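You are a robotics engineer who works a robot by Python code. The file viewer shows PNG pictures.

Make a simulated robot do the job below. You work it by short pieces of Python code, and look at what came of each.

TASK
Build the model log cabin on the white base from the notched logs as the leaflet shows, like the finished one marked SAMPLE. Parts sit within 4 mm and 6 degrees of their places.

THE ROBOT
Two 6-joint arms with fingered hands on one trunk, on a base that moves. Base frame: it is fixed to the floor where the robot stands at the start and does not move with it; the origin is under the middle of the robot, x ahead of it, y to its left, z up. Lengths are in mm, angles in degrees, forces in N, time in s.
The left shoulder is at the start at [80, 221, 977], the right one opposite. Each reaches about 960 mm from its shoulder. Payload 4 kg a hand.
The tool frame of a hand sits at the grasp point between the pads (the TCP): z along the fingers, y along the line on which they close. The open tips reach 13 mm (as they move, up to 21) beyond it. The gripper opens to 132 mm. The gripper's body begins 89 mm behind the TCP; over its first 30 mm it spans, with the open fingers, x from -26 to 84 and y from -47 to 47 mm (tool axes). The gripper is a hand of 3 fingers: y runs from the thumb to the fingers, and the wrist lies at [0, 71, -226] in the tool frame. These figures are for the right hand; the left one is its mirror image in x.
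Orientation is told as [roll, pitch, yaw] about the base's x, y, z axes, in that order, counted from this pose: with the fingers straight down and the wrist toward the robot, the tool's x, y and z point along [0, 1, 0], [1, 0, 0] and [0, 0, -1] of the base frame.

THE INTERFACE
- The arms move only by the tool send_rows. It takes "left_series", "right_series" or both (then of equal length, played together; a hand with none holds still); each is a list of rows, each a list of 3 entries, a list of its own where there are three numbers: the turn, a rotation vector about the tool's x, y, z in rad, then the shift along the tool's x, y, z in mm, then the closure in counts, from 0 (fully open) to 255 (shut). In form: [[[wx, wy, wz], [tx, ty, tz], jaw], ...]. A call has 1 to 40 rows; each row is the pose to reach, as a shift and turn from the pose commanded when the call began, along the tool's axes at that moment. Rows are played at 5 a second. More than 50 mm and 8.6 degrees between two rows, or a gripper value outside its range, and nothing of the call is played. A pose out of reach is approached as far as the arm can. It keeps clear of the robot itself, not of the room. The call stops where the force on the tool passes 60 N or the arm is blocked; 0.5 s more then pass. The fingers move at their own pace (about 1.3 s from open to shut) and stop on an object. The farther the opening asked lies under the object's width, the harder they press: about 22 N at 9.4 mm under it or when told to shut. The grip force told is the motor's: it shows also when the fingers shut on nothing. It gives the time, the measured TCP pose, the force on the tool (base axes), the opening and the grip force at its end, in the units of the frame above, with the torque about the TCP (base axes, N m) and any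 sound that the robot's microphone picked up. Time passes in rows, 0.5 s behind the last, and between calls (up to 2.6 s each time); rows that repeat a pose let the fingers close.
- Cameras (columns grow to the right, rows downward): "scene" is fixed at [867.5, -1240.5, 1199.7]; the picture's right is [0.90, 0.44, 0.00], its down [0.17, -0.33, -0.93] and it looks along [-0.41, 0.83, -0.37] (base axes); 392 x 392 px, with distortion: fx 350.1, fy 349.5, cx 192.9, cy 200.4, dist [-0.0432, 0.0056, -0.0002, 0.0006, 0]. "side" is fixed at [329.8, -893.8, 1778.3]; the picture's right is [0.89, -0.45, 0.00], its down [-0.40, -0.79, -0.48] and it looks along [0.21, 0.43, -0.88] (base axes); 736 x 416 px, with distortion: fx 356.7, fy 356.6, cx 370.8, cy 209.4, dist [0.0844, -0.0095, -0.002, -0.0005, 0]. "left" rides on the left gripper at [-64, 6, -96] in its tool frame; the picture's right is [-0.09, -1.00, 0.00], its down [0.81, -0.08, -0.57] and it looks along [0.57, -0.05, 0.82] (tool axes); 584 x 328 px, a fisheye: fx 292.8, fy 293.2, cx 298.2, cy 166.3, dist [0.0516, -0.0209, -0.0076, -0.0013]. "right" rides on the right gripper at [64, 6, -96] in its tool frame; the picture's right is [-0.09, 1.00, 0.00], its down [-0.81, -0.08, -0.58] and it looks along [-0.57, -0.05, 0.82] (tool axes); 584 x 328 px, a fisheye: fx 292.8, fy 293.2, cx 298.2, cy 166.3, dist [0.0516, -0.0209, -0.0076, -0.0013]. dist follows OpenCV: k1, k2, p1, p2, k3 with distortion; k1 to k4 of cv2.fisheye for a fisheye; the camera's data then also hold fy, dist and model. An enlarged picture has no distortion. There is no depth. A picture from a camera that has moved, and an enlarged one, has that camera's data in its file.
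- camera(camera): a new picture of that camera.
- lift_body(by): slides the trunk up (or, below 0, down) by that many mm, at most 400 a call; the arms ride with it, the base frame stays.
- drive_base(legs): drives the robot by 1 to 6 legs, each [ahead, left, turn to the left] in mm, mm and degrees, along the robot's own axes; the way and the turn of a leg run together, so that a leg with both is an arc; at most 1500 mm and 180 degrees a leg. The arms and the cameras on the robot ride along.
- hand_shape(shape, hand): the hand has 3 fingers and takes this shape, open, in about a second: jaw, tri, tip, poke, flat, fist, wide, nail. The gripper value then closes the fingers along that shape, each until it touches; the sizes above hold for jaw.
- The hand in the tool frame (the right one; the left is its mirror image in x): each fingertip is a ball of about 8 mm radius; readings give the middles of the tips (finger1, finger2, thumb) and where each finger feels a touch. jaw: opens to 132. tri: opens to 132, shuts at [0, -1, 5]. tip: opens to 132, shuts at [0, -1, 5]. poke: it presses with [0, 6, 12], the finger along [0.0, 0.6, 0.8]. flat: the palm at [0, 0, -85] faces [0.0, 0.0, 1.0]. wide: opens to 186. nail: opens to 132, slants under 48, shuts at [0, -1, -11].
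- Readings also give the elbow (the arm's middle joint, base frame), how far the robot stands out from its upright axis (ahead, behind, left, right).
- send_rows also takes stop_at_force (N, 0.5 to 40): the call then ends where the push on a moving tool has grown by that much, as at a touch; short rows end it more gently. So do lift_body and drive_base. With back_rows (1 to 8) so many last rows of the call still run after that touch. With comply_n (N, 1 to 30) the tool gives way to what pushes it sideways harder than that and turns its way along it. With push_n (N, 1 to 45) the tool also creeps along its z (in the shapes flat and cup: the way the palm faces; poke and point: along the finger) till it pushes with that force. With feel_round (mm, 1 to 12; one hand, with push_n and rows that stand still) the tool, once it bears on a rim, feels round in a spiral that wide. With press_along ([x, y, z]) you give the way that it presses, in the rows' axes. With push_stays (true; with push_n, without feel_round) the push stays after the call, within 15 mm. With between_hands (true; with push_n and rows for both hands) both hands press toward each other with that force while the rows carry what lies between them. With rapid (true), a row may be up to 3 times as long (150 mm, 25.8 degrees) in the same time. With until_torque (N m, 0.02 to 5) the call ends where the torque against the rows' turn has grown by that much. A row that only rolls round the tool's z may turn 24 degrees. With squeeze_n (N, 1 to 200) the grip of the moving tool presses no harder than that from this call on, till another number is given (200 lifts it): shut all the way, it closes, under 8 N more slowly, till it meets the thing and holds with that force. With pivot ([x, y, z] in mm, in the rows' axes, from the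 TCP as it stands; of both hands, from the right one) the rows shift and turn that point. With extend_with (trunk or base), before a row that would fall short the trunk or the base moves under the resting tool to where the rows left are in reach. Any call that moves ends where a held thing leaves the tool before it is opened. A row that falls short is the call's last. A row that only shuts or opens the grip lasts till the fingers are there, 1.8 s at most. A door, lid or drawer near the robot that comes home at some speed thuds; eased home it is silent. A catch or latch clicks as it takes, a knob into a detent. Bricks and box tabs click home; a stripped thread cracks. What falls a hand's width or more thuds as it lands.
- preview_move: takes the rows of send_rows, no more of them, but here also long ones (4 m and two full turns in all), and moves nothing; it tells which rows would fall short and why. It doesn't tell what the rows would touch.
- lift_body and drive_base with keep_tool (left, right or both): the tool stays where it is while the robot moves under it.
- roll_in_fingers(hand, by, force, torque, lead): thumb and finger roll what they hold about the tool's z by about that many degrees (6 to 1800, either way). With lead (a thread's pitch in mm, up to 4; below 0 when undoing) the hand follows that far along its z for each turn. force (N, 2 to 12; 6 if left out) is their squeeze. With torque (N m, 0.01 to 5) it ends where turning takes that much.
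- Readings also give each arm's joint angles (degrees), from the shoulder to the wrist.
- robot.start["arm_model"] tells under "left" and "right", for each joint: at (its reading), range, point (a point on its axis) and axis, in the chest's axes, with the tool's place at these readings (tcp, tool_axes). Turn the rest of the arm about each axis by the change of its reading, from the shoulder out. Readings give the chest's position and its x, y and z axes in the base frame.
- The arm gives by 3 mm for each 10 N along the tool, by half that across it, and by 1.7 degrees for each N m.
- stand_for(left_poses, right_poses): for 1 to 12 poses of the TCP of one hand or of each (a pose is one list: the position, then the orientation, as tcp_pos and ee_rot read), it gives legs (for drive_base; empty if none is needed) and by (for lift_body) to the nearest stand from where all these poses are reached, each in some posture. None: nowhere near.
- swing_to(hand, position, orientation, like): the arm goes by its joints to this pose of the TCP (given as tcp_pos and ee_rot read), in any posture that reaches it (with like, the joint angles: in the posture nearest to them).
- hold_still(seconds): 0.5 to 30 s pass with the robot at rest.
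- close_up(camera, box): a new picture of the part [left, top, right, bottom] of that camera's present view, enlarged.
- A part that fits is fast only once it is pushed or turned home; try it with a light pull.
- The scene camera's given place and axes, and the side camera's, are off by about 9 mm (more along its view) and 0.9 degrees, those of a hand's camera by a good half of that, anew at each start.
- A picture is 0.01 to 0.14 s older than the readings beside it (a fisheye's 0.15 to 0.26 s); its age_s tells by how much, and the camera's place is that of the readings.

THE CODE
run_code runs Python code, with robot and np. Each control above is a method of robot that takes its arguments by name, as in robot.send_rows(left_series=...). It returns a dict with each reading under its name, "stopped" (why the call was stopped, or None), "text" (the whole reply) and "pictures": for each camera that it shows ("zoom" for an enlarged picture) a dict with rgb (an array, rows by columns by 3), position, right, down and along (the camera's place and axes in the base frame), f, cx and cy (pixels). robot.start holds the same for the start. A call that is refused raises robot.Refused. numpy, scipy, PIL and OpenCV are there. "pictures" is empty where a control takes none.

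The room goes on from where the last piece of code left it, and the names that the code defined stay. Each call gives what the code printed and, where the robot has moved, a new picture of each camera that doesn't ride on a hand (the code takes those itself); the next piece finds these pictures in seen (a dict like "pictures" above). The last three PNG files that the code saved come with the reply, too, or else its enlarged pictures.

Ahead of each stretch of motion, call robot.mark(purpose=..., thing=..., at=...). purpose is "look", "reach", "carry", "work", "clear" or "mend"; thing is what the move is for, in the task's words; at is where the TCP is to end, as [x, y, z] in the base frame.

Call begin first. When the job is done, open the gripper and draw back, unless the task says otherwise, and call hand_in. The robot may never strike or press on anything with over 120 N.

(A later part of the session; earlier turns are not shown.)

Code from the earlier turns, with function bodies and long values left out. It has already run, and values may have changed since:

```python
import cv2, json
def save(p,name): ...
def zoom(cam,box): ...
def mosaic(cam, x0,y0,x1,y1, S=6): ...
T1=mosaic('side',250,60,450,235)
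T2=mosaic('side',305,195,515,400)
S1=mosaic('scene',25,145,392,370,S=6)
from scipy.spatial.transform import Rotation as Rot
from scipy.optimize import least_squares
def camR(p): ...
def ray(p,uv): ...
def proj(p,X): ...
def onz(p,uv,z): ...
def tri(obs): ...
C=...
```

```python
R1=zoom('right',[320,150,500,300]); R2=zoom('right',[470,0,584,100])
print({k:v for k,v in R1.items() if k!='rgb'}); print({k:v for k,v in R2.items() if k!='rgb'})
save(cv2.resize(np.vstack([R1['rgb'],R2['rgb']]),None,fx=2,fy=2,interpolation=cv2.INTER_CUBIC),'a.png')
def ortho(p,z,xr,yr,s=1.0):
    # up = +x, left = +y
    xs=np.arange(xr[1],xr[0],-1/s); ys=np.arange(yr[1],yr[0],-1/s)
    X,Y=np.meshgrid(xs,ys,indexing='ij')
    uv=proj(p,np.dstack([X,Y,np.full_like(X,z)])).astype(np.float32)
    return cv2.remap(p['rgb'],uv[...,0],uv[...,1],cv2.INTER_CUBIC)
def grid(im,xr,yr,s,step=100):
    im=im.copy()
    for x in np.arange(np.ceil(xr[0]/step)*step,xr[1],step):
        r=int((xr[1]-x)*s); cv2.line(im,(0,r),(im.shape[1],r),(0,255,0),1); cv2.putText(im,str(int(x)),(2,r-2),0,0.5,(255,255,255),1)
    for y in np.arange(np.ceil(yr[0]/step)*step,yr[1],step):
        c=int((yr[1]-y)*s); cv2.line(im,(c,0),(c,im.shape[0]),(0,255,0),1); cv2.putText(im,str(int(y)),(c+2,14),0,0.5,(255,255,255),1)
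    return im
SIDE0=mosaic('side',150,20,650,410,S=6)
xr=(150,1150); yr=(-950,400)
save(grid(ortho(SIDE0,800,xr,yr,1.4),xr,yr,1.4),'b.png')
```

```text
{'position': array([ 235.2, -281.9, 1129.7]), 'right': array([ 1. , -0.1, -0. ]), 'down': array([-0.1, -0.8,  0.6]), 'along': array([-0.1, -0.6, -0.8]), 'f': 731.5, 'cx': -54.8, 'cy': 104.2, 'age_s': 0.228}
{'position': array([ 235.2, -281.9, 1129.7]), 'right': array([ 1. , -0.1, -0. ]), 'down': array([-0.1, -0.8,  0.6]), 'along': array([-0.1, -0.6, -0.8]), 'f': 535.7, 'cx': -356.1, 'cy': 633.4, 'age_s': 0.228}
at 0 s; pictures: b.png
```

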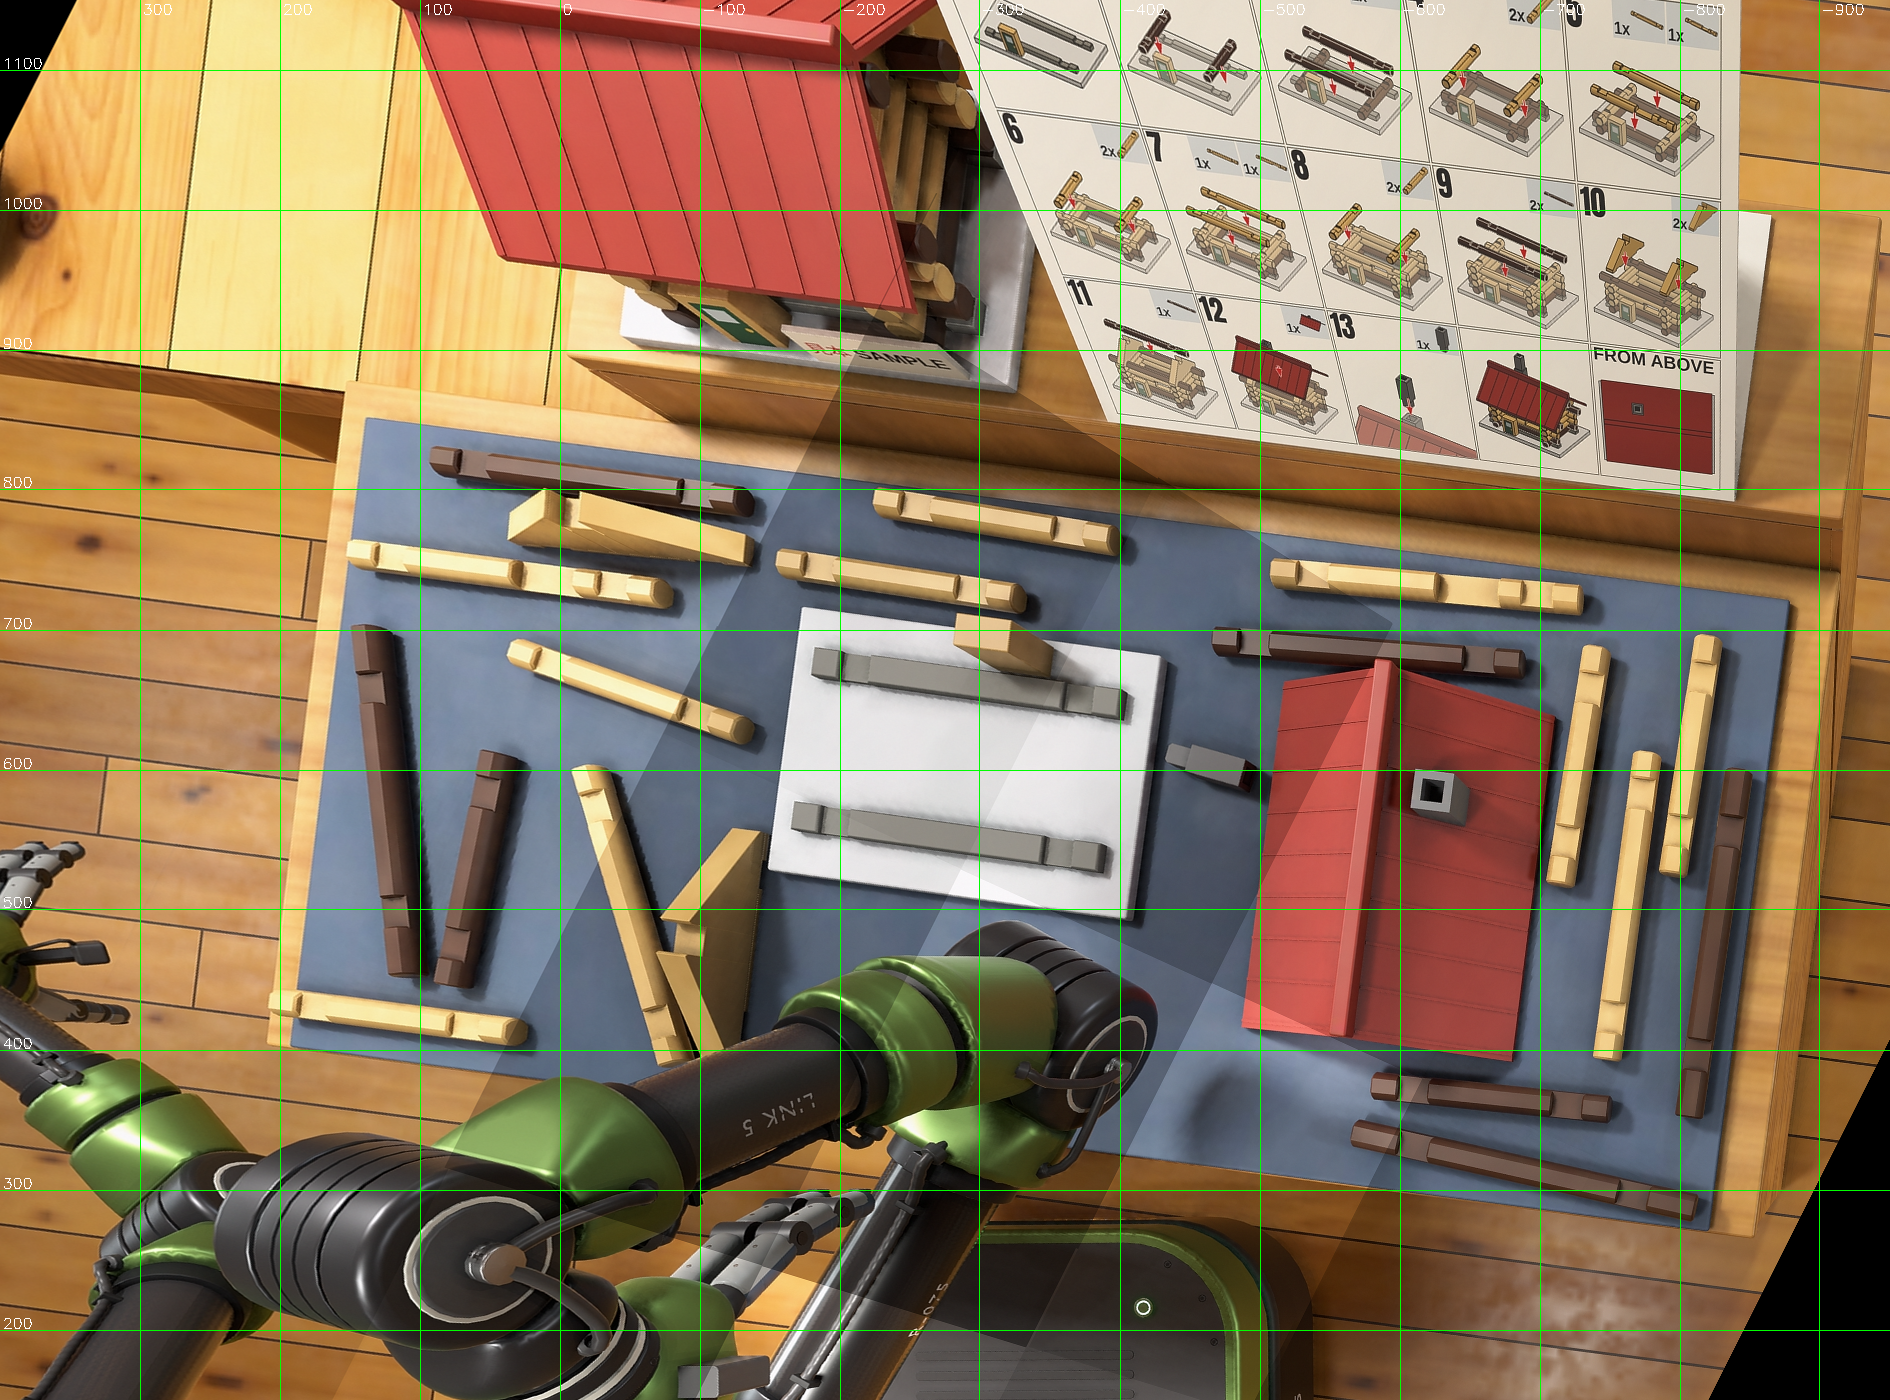

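```python
R0=np.array([[0,1,0],[1,0,0],[0,0,-1.]]).T
def rpy2R(rpy): return Rot.from_euler('xyz',rpy,degrees=True).as_matrix()@R0
def R2rpy(R): return Rot.from_matrix(R@R0.T).as_euler('xyz',degrees=True)
AM=robot.start['arm_model']
print(rpy2R(robot.start['left_ee_rot']).T*100, np.array(AM['left']['tool_axes'])*100)
JI=[0,1,3,4,5,6]
def rodr(a,t):
    K=np.array([[0,-a[2],a[1]],[a[2],0,-a[0]],[-a[1],a[0],0]]); return np.eye(3)+np.sin(t)*K+(1-np.cos(t))*K@K
AX={h:[np.array(AM[h]['axis'][i])/np.linalg.norm(AM[h]['axis'][i]) for i in JI] for h in AM}
PT={h:[np.array(AM[h]['point'][i]) for i in JI] for h in AM}
Q0={h:np.array([AM[h]['at'][i] for i in JI]) for h in AM}
QR=np.array([AM['right']['range'][i] for i in JI])
def orth(R):
    u,s,vt=np.linalg.svd(R); return u@vt
TA={h:orth(np.array(AM[h]['tool_axes']).T) for h in AM}
def fk(h,q,full=False):
    R=np.eye(3); t=np.zeros(3); pts=[]; axs=[]
    for a,p,d in zip(AX[h],PT[h],np.radians(np.asarray(q)-Q0[h])):
        pts.append(R@p+t); axs.append(R@a)
        Ri=rodr(a,d); t=t+R@(p-Ri@p); R=R@Ri
    P=R@np.array(AM[h]['tcp'])+t; RR=R@TA[h]
    return (P,RR,np.array(pts),np.array(axs)) if full else (P,RR)
for h in ('left','right'):
    P,RR,pts,axs=fk(h,[0]*6,True)
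    print(h,P,'\n',RR*100,'\n',pts,'\n',axs*100)
    print('wrist in tool',RR.T@(pts[4]-P),RR.T@(pts[5]-P),RR.T@axs[5]*100)
```

```text
[[ -6.   93.6  34.5]
 [ 94.1  -6.2  33.4]
 [ 33.4  34.5 -87.7]] [[ -6.2  93.6  34.6]
 [ 93.9  -6.3  33.9]
 [ 33.9  34.5 -87.5]]
left [ 170.8  220.8 -934.5] 
 [[  0.   76.4  64.5]
 [100.   -0.    0. ]
 [  0.   64.5 -76.4]] 
 [[  77.1  220.4  104. ]
 [  77.4  220.5    0.4]
 [ 116.4  220.6 -374.4]
 [  78.7  220.7 -483.9]
 [  79.4  220.8 -716.5]
 [  79.5  220.8 -786.5]] 
 [[  -0.3   -0.   100. ]
 [  -0.  -100.    -0. ]
 [  -0.  -100.    -0. ]
 [  -0.3   -0.   100. ]
 [  -0.  -100.    -0. ]
 [  -0.3   -0.   100. ]]
wrist in tool [   0.1   70.8 -225.6] [   0.    25.7 -172. ] [ -0.   64.3 -76.6]
right [ 170.8 -220.8 -934.5] 
 [[ -0.   76.4  64.5]
 [100.   -0.    0. ]
 [  0.   64.5 -76.4]] 
 [[  77.1 -221.2  103.9]
 [  77.4 -221.2    0.3]
 [ 116.4 -221.1 -374.5]
 [  78.7 -221.1 -484. ]
 [  79.4 -220.9 -716.6]
 [  79.6 -220.9 -786.6]] 
 [[   0.3    0.  -100. ]
 [  -0.  -100.    -0. ]
 [  -0.  -100.    -0. ]
 [   0.3    0.  -100. ]
 [   0.  -100.    -0. ]
 [   0.3    0.1 -100. ]]
wrist in tool [   0.    70.7 -225.5] [   0.    25.7 -171.9] [  0.  -64.3  76.6]
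at 0 s; pictures: none, as the robot has not moved
```

View /workdir/runs/start0/a.png

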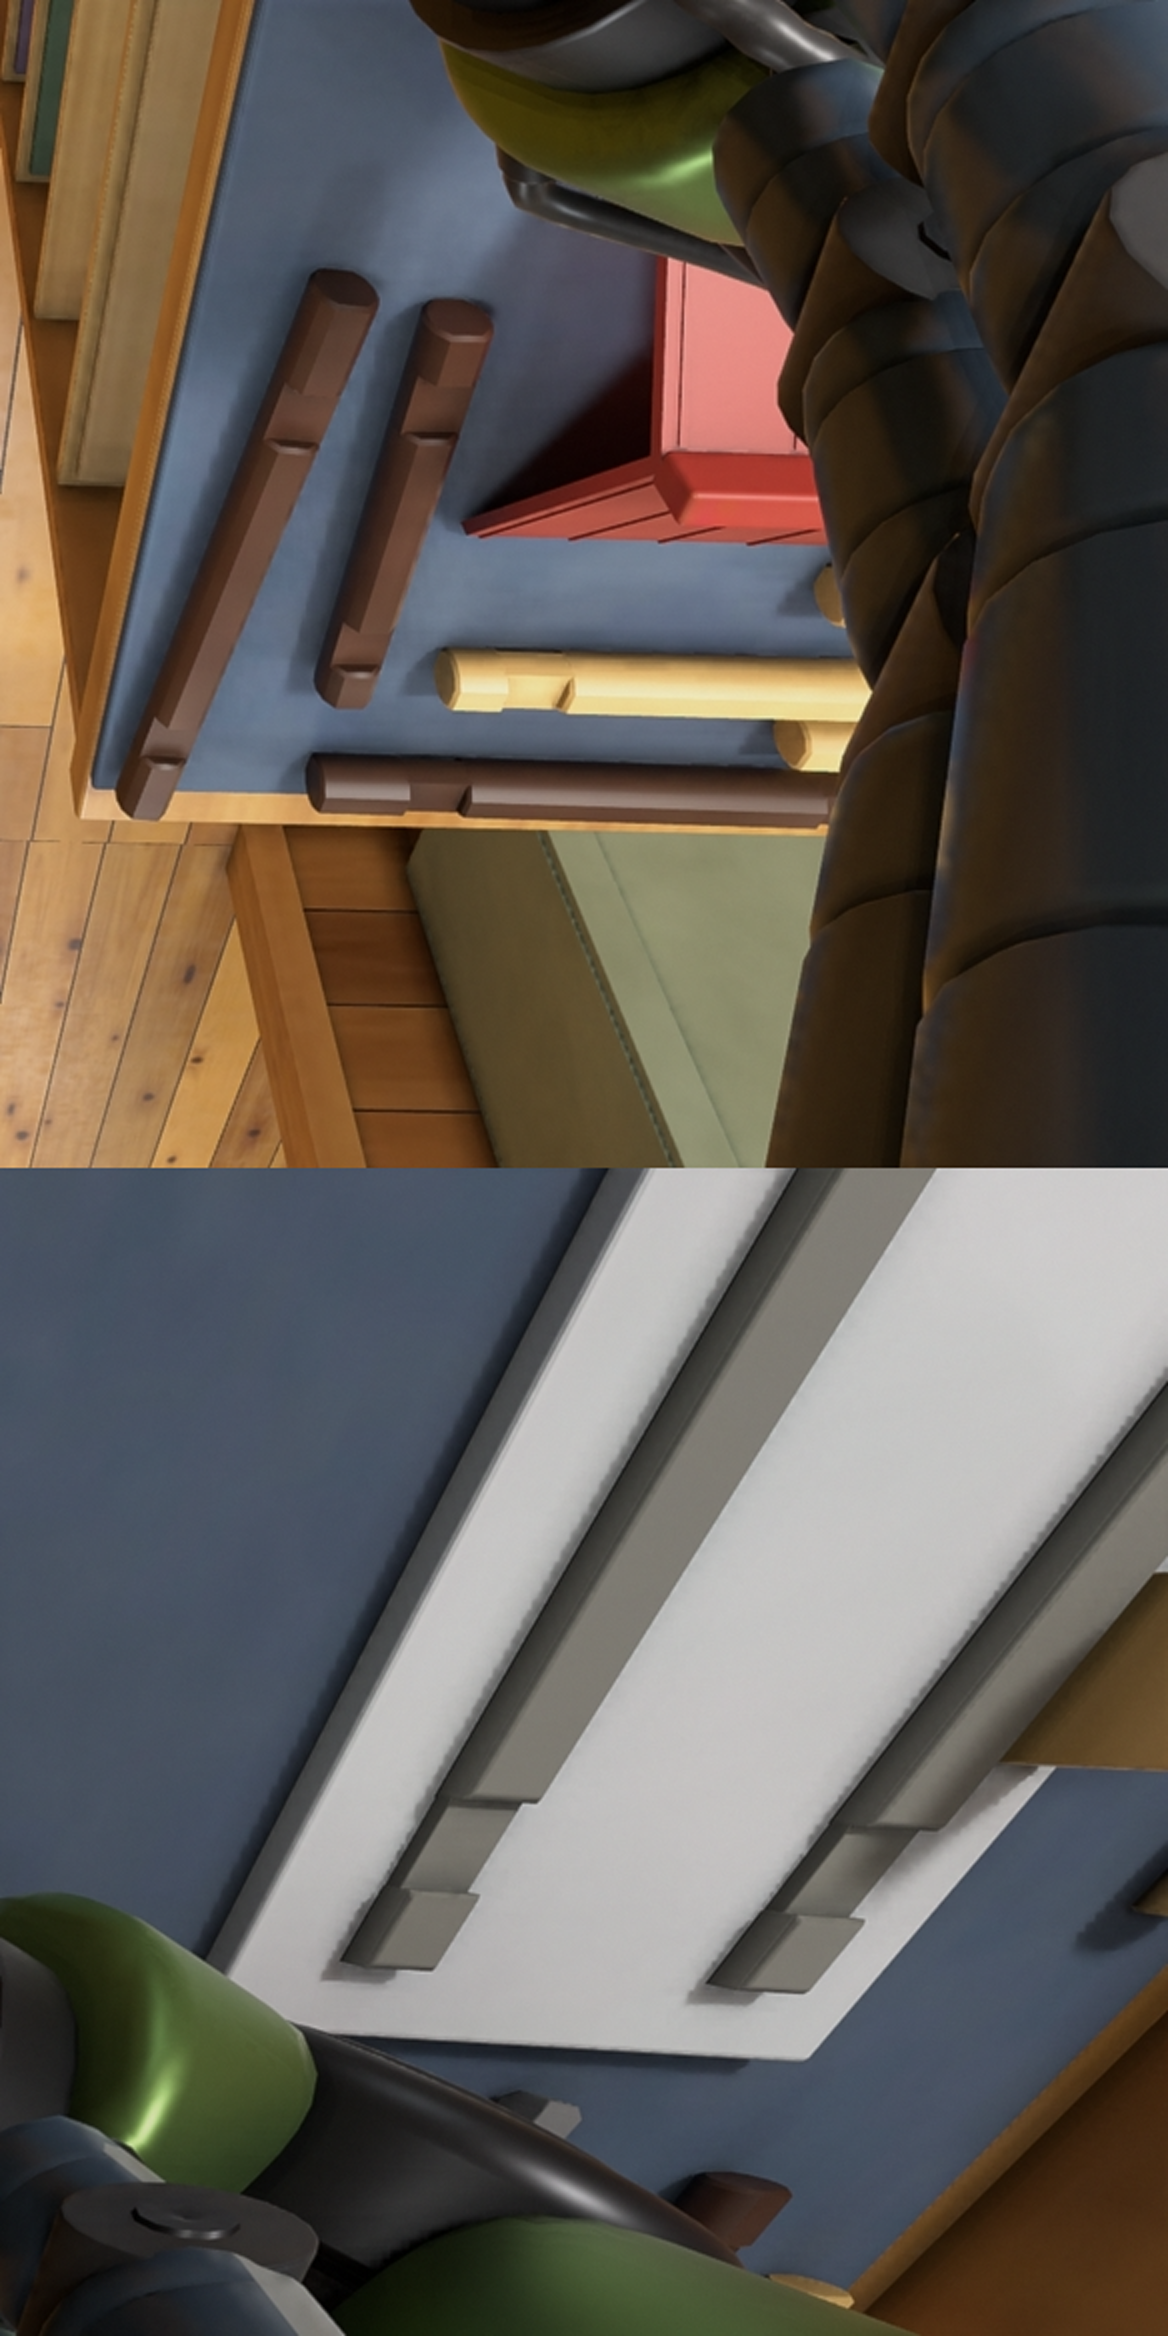

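```python
def Rz(a): return Rot.from_euler('z',a,degrees=True).as_matrix()
def Ry(a): return Rot.from_euler('y',a,degrees=True).as_matrix()
def Rx(a): return Rot.from_euler('x',a,degrees=True).as_matrix()
import math
def Rz(a):
    c,s=math.cos(math.radians(a)),math.sin(math.radians(a)); return np.array([[c,-s,0],[s,c,0],[0,0,1.]])
def Ry(a):
    c,s=math.cos(math.radians(a)),math.sin(math.radians(a)); return np.array([[c,0,s],[0,1.,0],[-s,0,c]])
def Rx(a):
    c,s=math.cos(math.radians(a)),math.sin(math.radians(a)); return np.array([[1.,0,0],[0,c,-s],[0,s,c]])
c40,s40=np.cos(np.radians(40)),np.sin(np.radians(40))
RT=np.array([[0,c40,s40],[1,0,0],[0,s40,-c40]])
WT=np.array([0,70.8,-225.6]); LU=math.hypot(38,375); LFo=math.hypot(38,342)
aU=math.degrees(math.atan2(38,375)); aF=math.degrees(math.atan2(-38,342))
def wrap(a): return (a+180)%360-180
def ik(h,P,R,st,flip=False):
    """st=(x,y,heading,chest z). returns q(6), elbow, wrist (base frame) or None"""
    s=1 if h=='left' else -1
    B=Rz(st[2]); o=np.array([st[0],st[1],st[3]])
    W=B.T@(P+R@WT-o); Rl=B.T@R
    S=np.array([77.3,220.8*s,0]); d=W-S
    az=math.degrees(math.atan2(d[1],d[0])); r=math.hypot(d[0],d[1]); D=math.hypot(r,d[2])
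    if D>=LU+LFo-0.5: return None
    g=math.degrees(math.atan2(r,-d[2]))
    A=math.degrees(math.acos(min(1,(LU**2+D*D-LFo**2)/(2*LU*D)))); Bn=math.degrees(math.acos(max(-1,min(1,(LFo**2+D*D-LU**2)/(2*LFo*D)))))
    q2=g-A-aU; q4=g+Bn-aF-q2
    M=(Rz(az)@Ry(-q2-q4)).T@Rl@RT.T   # = Rz(a)Ry(b)Rz(c), b=-q6
    b=math.degrees(math.acos(max(-1,min(1,M[2,2])))); a=math.degrees(math.atan2(M[1,2],M[0,2])); c=math.degrees(math.atan2(M[2,1],-M[2,0]))
    if flip: a,b,c=wrap(a+180),-b,wrap(c+180)
    E=S+Rz(az)@np.array([LU*math.sin(math.radians(g-A)),0,-LU*math.cos(math.radians(g-A))])
    return np.array([s*az,q2,q4,s*a,-b,s*c]),B@E+o,B@W+o
def margin(q): return float(min((q-QR[:,0]).min(),(QR[:,1]-q).min()))
st0=(0,0,0,976.7)
print(ik('left',np.array(robot.start['left_tcp_pos']),rpy2R(robot.start['left_ee_rot']),st0))
print(ik('right',np.array(robot.start['right_tcp_pos']),rpy2R(robot.start['right_ee_rot']),st0,True))
TH=-7.4
def uv2xy(u,v): return (Rz(TH)@np.array([u,v,0.]))[:2]
def xy2uv(x,y): return (Rz(-TH)@np.array([x,y,0.]))[:2]
# ends of the parts from the top view (px) -> centre and direction
def px2xy(c,r): return np.array([1150-r/1.4,400-c/1.4])
ends={'DS1':((456,986),(500,752)),'DS2':((1372,1084),(1611,1108)),'DL1':((430,459),(752,501)),'DL2':((1213,640),(1525,664)),
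'DX1':((373,627),(405,976)),'DX2':((1738,770),(1690,1116)),'DX3':((1352,1133),(1696,1207)),
'LS1':((270,1002),(525,1032)),'LS2':((510,652),(752,731)),'LS3':((777,561),(1025,598)),'LS4':((874,500),(1119,541)),'LS5':((1597,646),(1560,885)),'LS6':((1708,635),(1673,876)),
'LL1':((588,766),(675,1064)),'LL2':((1647,752),(1607,1059)),'W1':((348,553),(672,594)),'W2':((1270,573),(1584,600)),
'G1':((515,522),(752,550)),'G2':((750,830),(722,1068)),'roof':((1412,698),(1377,1043))}
P0={}
for k,(a,b) in ends.items():
    a=px2xy(*a); b=px2xy(*b); c=(a+b)/2+[8,4]; d=b-a
    P0[k]=(c,math.degrees(math.atan2(d[1],d[0]))%180,np.linalg.norm(d))
    print(k,c,xy2uv(*c),round(P0[k][1]-TH,1),round(P0[k][2]))
cb=np.mean([px2xy(*p) for p in [(803,608),(1161,657),(1128,918),(769,869)]],0)+[8,4]; print(cb,xy2uv(*cb))
print(xy2uv(*px2xy(267,1044)+[8,4]),xy2uv(*px2xy(1754,1235)+[8,4]))
Z=zoom('side',[160,200,320,330]); save(Z,'a.png')
```

```text
(array([  40.6,   35.9,   71.9,  -29.1, -109.6,  -43. ]), array([267.8, 384. , 695.3]), array([523.8, 603.3, 764.1]))
(array([ 29.2,  78.1, 128.7,  20.3, 115.5, -14.1]), array([ 404.5, -403.5,  936.6]), array([ 299.5, -344.9, 1259. ]))
DS1 [537.3  62.6] [524.8 131.3] 176.8 170
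DS2 [ 375.1 -661.4] [ 457.2 -607.5] 91.7 172
DL1 [815.1 -18.1] [810.7  87. ] 90.0 232
DL2 [ 692.3 -573.9] [ 760.4 -479.9] 93.0 224
DX1 [585.5 126.1] [564.4 200.5] 12.6 250
DX2 [ 484.4 -820.3] [ 586.  -751.1] 179.5 250
DX3 [ 322.3 -684.6] [ 407.8 -637.4] 85.3 251
LS1 [431.6 120.1] [412.5 174.7] 90.7 183
LS2 [664.1 -46.7] [664.6  39.2] 79.3 182
LS3 [ 744.1 -239.6] [ 768.7 -141.7] 88.9 179
LS4 [ 786.2 -307.8] [ 819.3 -204. ] 87.9 177
LS5 [ 611.2 -723.5] [ 699.3 -638.8] 178.6 173
LS6 [ 618.4 -803.5] [ 716.7 -717.2] 179.1 174
LL1 [504.4 -47.1] [506.3  18.3] 23.7 222
LL2 [ 511.2 -758.1] [ 604.6 -686. ] 180.0 221
W1 [748.4  39.7] [737.  135.8] 90.2 233
W2 [ 739.1 -615.3] [ 812.2 -515. ] 92.5 225
G1 [775.1 -48.5] [774.9  51.7] 90.7 170
G2 [ 480.1 -121.7] [491.8 -58.9] 180.7 171
roof [ 536.2 -592.1] [ 608.  -518.1] 181.6 248
[ 613.  -285.5] [ 644.7 -204.1]
[381.4 264.6] [ 382.9 -806.3]
at 0 s; pictures: a.png
```

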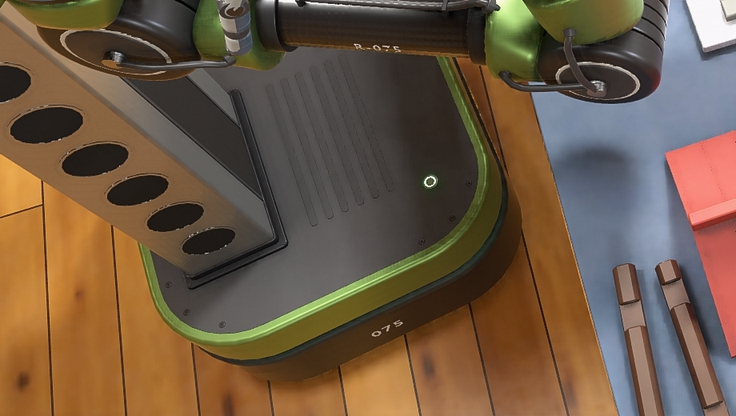

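```python
for z in (250,300,350): print(z,[onz(Z,p,z)[:2] for p in [(457,60),(500,170),(140,250),(300,350),(420,290)]])
print([onz(Z,p,30)[:2] for p in [(522,230),(330,378),(460,315)]])
def Rdown(yaw): return Rz(yaw)@R0
def P3(u,v,z): return np.r_[uv2xy(u,v),z]
def stand(u,v,z,hd=TH): 
    p=uv2xy(u,v); return (p[0],p[1],hd,z)
def ok(h,P,R,st,m=3):
    r=ik(h,P,R,st)
    if r is None: return None
    q,E,W=r
    if margin(q)<m or q[2]<18: return None
    if xy2uv(*E[:2])[0]>310 and E[2]<900: return None
    return q
cu,cv_=645,-204
places={'back':(cu-55,cv_,(0,180)),'front':(cu+55,cv_,(0,180)),'lft':(cu,cv_+83,(90,-90)),'rgt':(cu,cv_-83,(90,-90)),'mid':(cu,cv_,(0,180))}
vs=np.arange(-600,201,25)
def line(h,u,v,yaw,ur,z=800,zs=(1150,1200,1250,1300,1350,1400,1450,1500)):
    s=''
    for vr in vs:
        c='.'
        for zz in zs:
            q=ok(h,P3(u,v,z),Rdown(yaw+TH),stand(ur,vr,zz))
            if q is not None:
                c=('A' if (q[5]>0) else 'B'); 
                if zz>1250: c=c.lower()
                break
        s+=c
    return s
ur=45
print(' '*22+''.join('|' if v%200==0 else ' ' for v in vs))
for k,(u,v,ys) in places.items():
    for h in ('left','right'):
        for y in ys: print(f'{k:6s}{h:6s}{y:6.0f}    ',line(h,u,v,y,ur,z=840))
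print()
for k,(c,a,l) in P0.items():
    u,v=xy2uv(*c); h='left' if v>-200 else 'right'
    for y in (a-TH+90,a-TH-90): print(f'{k:6s}{h:6s}{wrap(y):6.0f}    ',line(h,u,v,y,ur))
for k in ('LS3','LS4'):
    c,a,l=P0[k];u,v=xy2uv(*c); h='left' if v<-200 else 'right'
    for y in (a-TH+90,a-TH-90): print(f'{k:6s}{h:6s}{wrap(y):6.0f}    ',line(h,u,v,y,ur))
```

```text
250 [array([250.1,  17.9]), array([ 246.8, -176.2]), array([-233.7,  -65.2]), array([ -74.9, -296.6]), array([  91. , -290.7])]
300 [array([252.7, -11.9]), array([ 249.5, -199.7]), array([-215.3,  -92.3]), array([ -61.7, -316.1]), array([  98.8, -310.5])]
350 [array([255.3, -41.7]), array([ 252.2, -223.1]), array([-196.8, -119.4]), array([ -48.4, -335.7]), array([ 106.7, -330.2])]
[array([ 230.9, -184.1]), array([-104.6, -271. ]), array([  98.9, -268.4])]
                      |       |       |       |       |
back  left       0     bbb.........aaa..aa..............
back  left     180     AAAAa.....bBBBBBBBBBBBBBBBBBBBB..
back  right      0     ..............a..aaaa........bbbb
back  right    180     .BBBBBBBBBBBBBBBBBBBBbb....aaAAAA
front left       0     .................................
front left     180     AAAaa.....bbBBBBBBBBBBBBBBBB.....
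front right      0     .................................
front right    180     .....BBBBBBBBBBBBBBBBbb.....aaAAA
lft   left      90     aaaaaaaaaaaaaAAAAAAAAAAAAAAAAAAAA
lft   left     -90     BBBBBBBBbbbbbbbbbbbbbbbb.........
lft   right     90     ..............bbbbbbbbbbbbbbbbbBB
lft   right    -90     ......AAAAAAAAAAAAAAAAAAAAaaaaaaa
rgt   left      90     aaaaaaaAAAAAAAAAAAAAAAAAAAA......
rgt   left     -90     BBbbbbbbbbbbbbbbbbb..............
rgt   right     90     .......bbbbbbbbbbbbbbbbbbBBBBBBBB
rgt   right    -90     AAAAAAAAAAAAAAAAAAAaaaaaaaaaaaaaa
mid   left       0     ..bb.......aa....................
mid   left     180     AAAaa.....bbBBBBBBBBBBBBBBBBBB...
mid   right      0     ....................a........bb..
mid   right    180     ...BBBBBBBBBBBBBBBBBBbb.....aAAAA

DS1   left     -93     BBBBBBBBBBBBBBBBBBbbbbbbbbbbbbbbb
DS1   left      87     .....aaaaaaaaaaaaaaaaaaaaAAAAAAAA
DS2   right   -178     BBBBBBb...aAAAAAAAAAAAAAAAAAAAAAA
DS2   right      2     a................bbbbbbbbbbbbbB..
DL1   left     180     .....AAAAAAAAAAa......bBBBBBBBBBB
DL1   left      -0     .................................
DL2   right   -177     BBBBBBBBbbb....aaAAAAAAAAAAAAAA..
DL2   right      3     .................................
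DX1   left     103     .....AaaaaaaaaaaaaaaaaaAAAAAAAAAA
DX1   left     -77     BBBBBBBBBBBBBBBBBBbbbbbbbbbbbbbbb
DX2   right    -90     Aaaaaaaaaaaaaaaaaa.a.............
DX2   right     90     bbbbbbBBBBBBBBBBBBBBBBBBBBBB.....
DX3   right    175     BBBBBBBb..aAAAAAAAAAAAAAAAAAAAAAA
DX3   right     -5     .................bbbbbbbbbbbbbBB.
LS1   left    -179     AAAAAAAAAAAAAAAAAAAAA...BBBBBBBBB
LS1   left       1     bbbbbbbbbbbbbb.................aa
LS2   left     169     AAAAAAAAAAAAAAAAAaa....bbbBBBBBBB
LS2   left     -11     ..............bbbbb..............
LS3   left     179     AAAAAAaa.....bbBBBBBBBBBBBB......
LS3   left      -1     .................................
LS4   right    178     ............BBBBBBBBBBb......aAAA
LS4   right     -2     .................................
LS5   right    -91     AAAAAAAAAAAAAAAAAAAAAA...........
LS5   right     89     bbbbBBBBBBBBBBBBBBBBBBBBBBB......
LS6   right    -91     AAAAAAAAAAAAAAAAA................
LS6   right     89     BBBBBBBBBBBBBBBBBBBBBBB..........
LL1   left     114     aaaaaaaaaaaaaaAAAAAAAAAAAAAAAAAAA
LL1   left     -66     BBBBBBBbbbbbbbbbbbbbbbbbbbbbbb...
LL2   right    -90     AAAAaaaaaaaaaaaaaaaaa............
LL2   right     90     bbbbbbbbBBBBBBBBBBBBBBBBBBBBBB...
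W1    left    -180     ...AAAAAAAAAAAAAAa......bBBBBBBBB
W1    left       0     .................................
W2    right   -178     BBBBBBBb.......aAAAAAAAAAA.......
W2    right      2     .................................
G1    left    -179     .AAAAAAAAAAAAaa.....bbBBBBBBBBBBB
G1    left       1     .................................
G2    left     -89     BBBBBBBBBBbbbbbbbbbbbbbbbbbbbb.b.
G2    left      91     aaaaaaaaaaaaaaaaaAAAAAAAAAAAAAAAA
roof  right    -88     AAAAAAAAAAAaaaaaaaaaaaaaaaaa.....
roof  right     92     bbbbbbbbbbbbbbBBBBBBBBBBBBBBBBBBB
LS3   right    179     ...........BBBBBBBBBBBBBbb....aaA
LS3   right     -1     .................................
LS4   left     178     AAAAa.......bBBBBBBBB............
LS4   left      -2     .................................
at 0 s; pictures: none, as the robot has not moved
```

```python
zs=np.arange(1100,1581,20)
def ok(h,P,R,st,m=3):
    r=ik(h,P,R,st)
    if r is None: return None
    q,E,W=r
    if margin(q)<m or q[2]<27: return None
    if xy2uv(*E[:2])[0]>290 and E[2]<890: return None
    return q
def zline(h,u,v,yaw,ur,vr,z=800):
    s=''
    for zz in zs:
        q=ok(h,P3(u,v,z),Rdown(yaw+TH),stand(ur,vr,zz))
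        s+='.' if q is None else ('A' if q[5]>0 else 'B')
    return s
VR=(-190,-215,-240); ur=80
print(' '*22+'  '.join(''.join('|' if z%100==0 else ' ' for z in zs) for vr in VR))
for k,(u,v,ys) in places.items():
    for h in ('left','right'):
        for y in ys: print(f'{k:6s}{h:6s}{y:6.0f}    '+'  '.join(zline(h,u,v,y,ur,vr,z=840 if k!='mid' else 930) for vr in VR))
print()
for k,(c,a,l) in P0.items():
    u,v=xy2uv(*c)
    for h in (('left','right') if k in('LS3','LS4') else ('left',) if v>-200 else ('right',)):
        for y in (a-TH+90,a-TH-90):
            s='  '.join(zline(h,u,v,y,ur,vr) for vr in VR)
            if 'A' in s or 'B' in s: print(f'{k:6s}{h:6s}{wrap(y):6.0f}    '+s)
```

```text
|    |    |    |    |      |    |    |    |    |      |    |    |    |    |    
back  left       0    ....................A....  ....................AA...  .....................A...
back  left     180    .....BBBBBBBBBBBBBBBBBBBB  .....BBBBBBBBBBBBBBBBBBBB  .....BBBBBBBBBBBBBBBBBBBB
back  right      0    ....................AA...  ....................A....  ...................AA....
back  right    180    .....BBBBBBBBBBBBBBBBBBBB  .....BBBBBBBBBBBBBBBBBBBB  ......BBBBBBBBBBBBBBBBBBB
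front left       0    .........................  .........................  .........................
front left     180    .....BBBBBBBBBBBBBBBBBB..  .....BBBBBBBBBBBBBBBBBBB.  ......BBBBBBBBBBBBBBBBBB.
front right      0    .........................  .........................  .........................
front right    180    .....BBBBBBBBBBBBBBBBBBB.  .....BBBBBBBBBBBBBBBBBB..  ....BBBBBBBBBBBBBBBBBB...
lft   left      90    ......AAAAAAAAAAAAAAAAAAA  .......AAAAAAAAAAAAAAAAAA  ........AAAAAAAAAAAAAAAAA
lft   left     -90    ..............BBBBBBBB...  ..............BBBBBBBBB..  ..............BBBBBBBBB..
lft   right     90    ..............BBBB.......  ..............BB.........  .............BB..........
lft   right    -90    .....AAAAAAAAAAAAAAAAAA..  ....AAAAAAAAAAAAAAAAAA...  ....AAAAAAAAAAAAAAAAA....
rgt   left      90    ....AAAAAAAAAAAAAAAAAA...  .....AAAAAAAAAAAAAAAAA...  .....AAAAAAAAAAAAAAAAAA..
rgt   left     -90    ..............BB.........  ..............BBBB.......  ...............BBBB......
rgt   right     90    ..............BBBBBBBBB..  ..............BBBBBBBBB..  ...............BBBBBBB...
rgt   right    -90    .......AAAAAAAAAAAAAAAAAA  ......AAAAAAAAAAAAAAAAAAA  ......AAAAAAAAAAAAAAAAAA.
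mid   left       0    .........................  ......................A..  .......................A.
mid   left     180    ....BBBBBBBBBBBBBBBBBBBBB  ....BBBBBBBBBBBBBBBBBBBBB  .....BBBBBBBBBBBBBBBBBBBB
mid   right      0    .........................  .........................  .....................A...
mid   right    180    ....BBBBBBBBBBBBBBBBBBBBB  ....BBBBBBBBBBBBBBBBBBBBB  ...BBBBBBBBBBBBBBBBBBBBBB

DS1   left     -93    .......BBBBBBBBBBBBBBBBBB  ......BBBBBBBBBBBBBBBBBBB  .....BBBBBBBBBBBBBBBBBBBB
DS1   left      87    ................AAAAAAAAA  ................AAAAAAAAA  .................AAAAAAAA
DS2   right   -178    ..AAAAAAAAAAAAAAAAAAAAAAA  ..AAAAAAAAAAAAAAAAAAAAAAA  ..AAAAAAAAAAAAAAAAAAAAAAA
DS2   right      2    .....................BBBB  .....................BBBB  .....................BBBB
DL1   left     180    .........................  ..............AAA........  ........AAAAAAAAA........
DL2   right   -177    .........AAAAAAAAAAA.....  ................AAAAA....  ....................A....
DX1   left     103    .............AAAAAAAAAAA.  .............AAAAAAAAAAA.  .............AAAAAAAAAA..
DX1   left     -77    ........BBBBBBBBBBBBBBBBB  .......BBBBBBBBBBBBBBBBBB  .......BBBBBBBBBBBBBBBBBB
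DX2   right    -90    ..............AAA........  ..............AAAA.......  ...............AAAA......
DX2   right     90    ......BBBBBBBBBBBBBBBB...  .......BBBBBBBBBBBBBBBB..  .......BBBBBBBBBBBBBBBB..
DX3   right    175    ..AAAAAAAAAAAAAAAAAAAAAAA  ...AAAAAAAAAAAAAAAAAAAAAA  .....AAAAAAAAAAAAAAAAAAAA
DX3   right     -5    .....................BBBB  .....................BBBB  ......................BBB
LS1   left    -179    ......AAAAAAAAAAAAAAAAAAA  .....AAAAAAAAAAAAAAAAAAAA  ...AAAAAAAAAAAAAAAAAAAAAA
LS1   left       1    ......................BBB  .....................BBBB  .....................BBBB
LS2   left     169    ......AAAAAAAAAAAAAAAAAAA  .......AAAAAAAAAAAAAAAAAA  .......AAAAAAAAAAAAAAAAAA
LS2   left     -11    .................B.......  .................B.......  .................B.......
LS3   left     179    ....BBBBBBBBBBBBBBB......  ....BBBBBBBBBBBBBBB......  .......BBBBBBBBBBBB......
LS3   right    179    ..BBBBBBBBBBBBBB.........  .BBBBBBBBBBBBBB..........  .BBBBBBBBBBBBB...........
LS4   left     178    BBBBBBBBBBBBB............  .BBBBBBBBBBBBB...........  .BBBBBBBBBBBBBB..........
LS4   right    178    .BBBBBBBBBBBBB...........  BBBBBBBBBBBBB............  BBBBBBBBBBBB.............
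LS5   right    -91    ..........AAAAA..........  ..........AAAAAA.........  ..........AAAAAAA........
LS5   right     89    ....BBBBBBBBBBBBBBB......  ....BBBBBBBBBBBBBBB......  .....BBBBBBBBBBBBBB......
LS6   right    -91    .......AA................  ........AAA..............  .........AAA.............
LS6   right     89    ..BBBBBBBBBBBBBB.........  ..BBBBBBBBBBBBBB.........  ...BBBBBBBBBBBBBB........
LL1   left     114    ......AAAAAAAAAAAAAAAAAAA  .......AAAAAAAAAAAAAAAAAA  ........AAAAAAAAAAAAAAAAA
LL1   left     -66    .................BBBBBBBB  .................BBBBBBBB  ................BBBBBBBBB
LL2   right    -90    ..............AAAAA......  ..............AAAAAA.....  ..............AAAAAA.....
LL2   right     90    .......BBBBBBBBBBBBBBBB..  .......BBBBBBBBBBBBBBBB..  .......BBBBBBBBBBBBBBBBB.
W1    left    -180    ........AAAAAAAAAAAAA....  ......AAAAAAAAAAAAAAA....  .....AAAAAAAAAAAAAAAA....
W2    right   -178    ...AAAAAAAAAAAAAA........  ........AAAAAAAAA........  ..............AAA........
G1    left    -179    .........................  .........................  ..................AA.....
G2    left     -89    ...............BBBBBBBBBB  ...............BBBBBBBBBB  ..............BBBBBBBBBBB
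G2    left      91    ........AAAAAAAAAAAAAAAAA  .........AAAAAAAAAAAAAAAA  ..........AAAAAAAAAAAAAAA
roof  right    -88    .............AAAAAAAAAA..  .............AAAAAAAAAA..  ............AAAAAAAAAAAA.
roof  right     92    ........BBBBBBBBBBBBBBBBB  ........BBBBBBBBBBBBBBBBB  ........BBBBBBBBBBBBBBBBB
at 0 s; pictures: none, as the robot has not moved
```

```python
def corr(p,e):
    """camera p with mount error e=(shift xyz in camera axes mm, turn deg)"""
    q=dict(p); R=camR(p)
    q['position']=np.array(p['position'],float)+R.T@np.asarray(e[:3])
    R2_=Rot.from_rotvec(np.radians(e[3:6])).as_matrix().T@R
    q['right'],q['down'],q['along']=R2_
    return q
for p,n in ((T1,'side'),(T2,'side'),(SIDE0,'side'),(S1,'scene'),(R1,'right'),(R2,'right')): p['cam']=n
C['b2'].append((R2,(404,444.5)))
C['matB'].append((R1,(47,394)))
C['r1'].append((R1,(231.5,261.5)))
C['sillB']=[(T1,(661,862)),(S1,(1231,386)),(R2,(216.5,401))]
C['sillF']=[(T1,(858,802)),(S1,(1462,440)),(R2,(404,412))]
C['matC']=[(T1,(731,63)),]
C.pop('matC')
names=list(C); X0=np.array([tri(C[k])[0] for k in names])
cams=['side','scene','right']; sig={'side':[6,6,10,.55,.55,.55],'scene':[6,6,10,.55,.55,.55],'right':[3,3,5,.3,.3,.3]}
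def res(x):
    E={c:x[6*i:6*i+6] for i,c in enumerate(cams)}; X=x[18:].reshape(-1,3); r=[]
    for c in cams: r+=list(E[c]/sig[c])
    for k,P in zip(names,X):
        for p,uv in C[k]: r+=list((proj(corr(p,E[p['cam']]),P)-uv)/2.0)
    D=dict(zip(names,X))
    for g in (['matA','matB'],['b1','b2','b3','b4'],['s1','s2','s3','s4'],['r1','r2','r3']):
        for k in g[1:]: r.append((D[k][2]-D[g[0]][2])/0.7)
    return np.array(r)
s=least_squares(res,np.r_[np.zeros(18),X0.ravel()],loss='soft_l1')
CE={c:s.x[6*i:6*i+6] for i,c in enumerate(cams)}; CE['left']=np.zeros(6)
print(CE, np.abs(s.fun[18:]).max())
for k,P in zip(names,s.x[18:].reshape(-1,3)): print(k,P,xy2uv(*P[:2]))
sd=corr(T2,CE['side'])
print('table corner',xy2uv(*onz(sd,(208,1218),780)[:2]), xy2uv(*onz(corr(T1,CE['side']),(44,214),780)[:2]))
Zc=corr(Z,CE['side'])
for z in (200,250,300): print(z,[onz(Zc,p,z)[:2] for p in [(457,60),(500,170),(140,250),(300,350),(420,290)]])
print([onz(Zc,p,30)[:2] for p in [(522,230),(330,378),(460,315)]])
save(zoom('right',[270,70,400,300]),'a.png')
```

```text
{'side': array([-1. , -6.1, -2.3,  0.3, -0. ,  0.7]), 'scene': array([-4.2,  5.7,  2.2,  0.4, -0.3, -0.1]), 'right': array([ 0.6,  0.4, -0.4,  0. ,  0.2, -0.1]), 'left': array([0., 0., 0., 0., 0., 0.])} 4.246259730724432
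matA [ 724.2 -870.2  788.5] [ 830.3 -769.6]
matB [ 269.6 -805.5  788.7] [ 371.1 -764.1]
b1 [ 499.4 -389.5  797.9] [ 545.4 -321.9]
b2 [ 687.2 -415.9  797.9] [ 735.1 -323.9]
b3 [ 726.4 -157.9  798. ] [740.7 -63. ]
b4 [ 539.4 -128.7  797.6] [551.5 -58.1]
s1 [ 558.8 -617.1  869.1] [ 633.6 -540. ]
s2 [ 584.6 -621.   869. ] [ 659.7 -540.5]
s3 [ 581.  -645.3  869.6] [ 659.3 -565.1]
s4 [ 554.8 -641.4  869.2] [ 632.8 -564.6]
r1 [ 393.1 -664.7  793.7] [ 475.5 -608.5]
r2 [ 641.  -699.   794.3] [ 725.7 -610.6]
r3 [ 669.3 -505.3  793.6] [ 728.8 -414.9]
door1 [ 678.1 -299.8  851.6] [ 711. -210.]
door2 [ 693.7 -339.6  850.5] [ 731.6 -247.4]
sillB [ 550.  -377.3  809.3] [ 594.  -303.4]
sillF [ 660.2 -392.7  809.1] [ 705.3 -304.4]
table corner [ 369.1 -795.6] [381.2 309.6]
200 [array([252.6,  72.8]), array([ 247.1, -130. ]), array([-252.4,   -7.7]), array([ -88.9, -251.5]), array([  83.8, -247.5])]
250 [array([255. ,  42.4]), array([ 249.7, -154. ]), array([-234. ,  -35.5]), array([ -75.6, -271.6]), array([  91.6, -267.8])]
300 [array([257.5,  12. ]), array([ 252.3, -177.9]), array([-215.5,  -63.4]), array([ -62.4, -291.8]), array([  99.4, -288. ])]
[array([ 232.9, -160.7]), array([-105.7, -244.3]), array([  99.2, -244.1])]
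at 0 s; pictures: a.png
```

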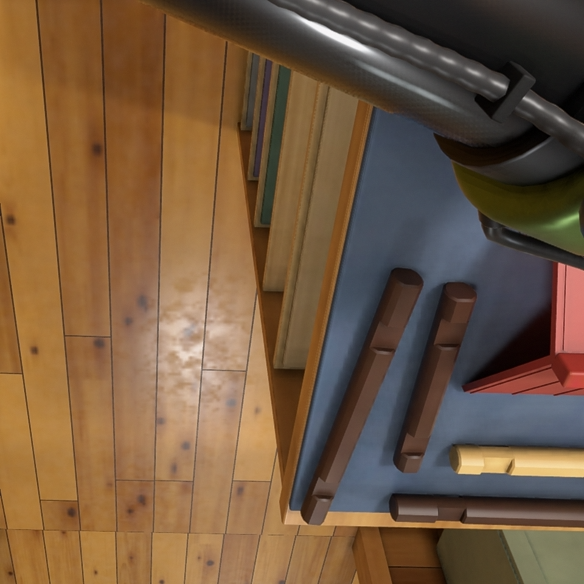

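```python
TH=-8.1
SIDE0['cam']='side'
def cc(p): return corr(p,CE[p['cam']])
def orthoT(p,z,ur,vr,s=2.0,th=None):
    th=TH if th is None else th
    us=ur[1]-np.arange(int((ur[1]-ur[0])*s))/s; vs_=vr[1]-np.arange(int((vr[1]-vr[0])*s))/s
    U,V=np.meshgrid(us,vs_,indexing='ij')
    X=np.dstack([U,V,np.full_like(U,z)])@Rz(th).T
    uv=proj(p,X).astype(np.float32)
    return cv2.remap(p['rgb'],uv[...,0],uv[...,1],cv2.INTER_CUBIC)
a=orthoT(cc(SIDE0),810,(370,860),(-360,300),2.4); save(grid(a,(370,860),(-360,300),2.4,50),'a.png')
a=orthoT(cc(SIDE0),810,(370,860),(-790,-300),2.4); save(grid(a,(370,860),(-790,-300),2.4,50),'b.png')
```

```text
at 0 s; pictures: a.png, b.png
```

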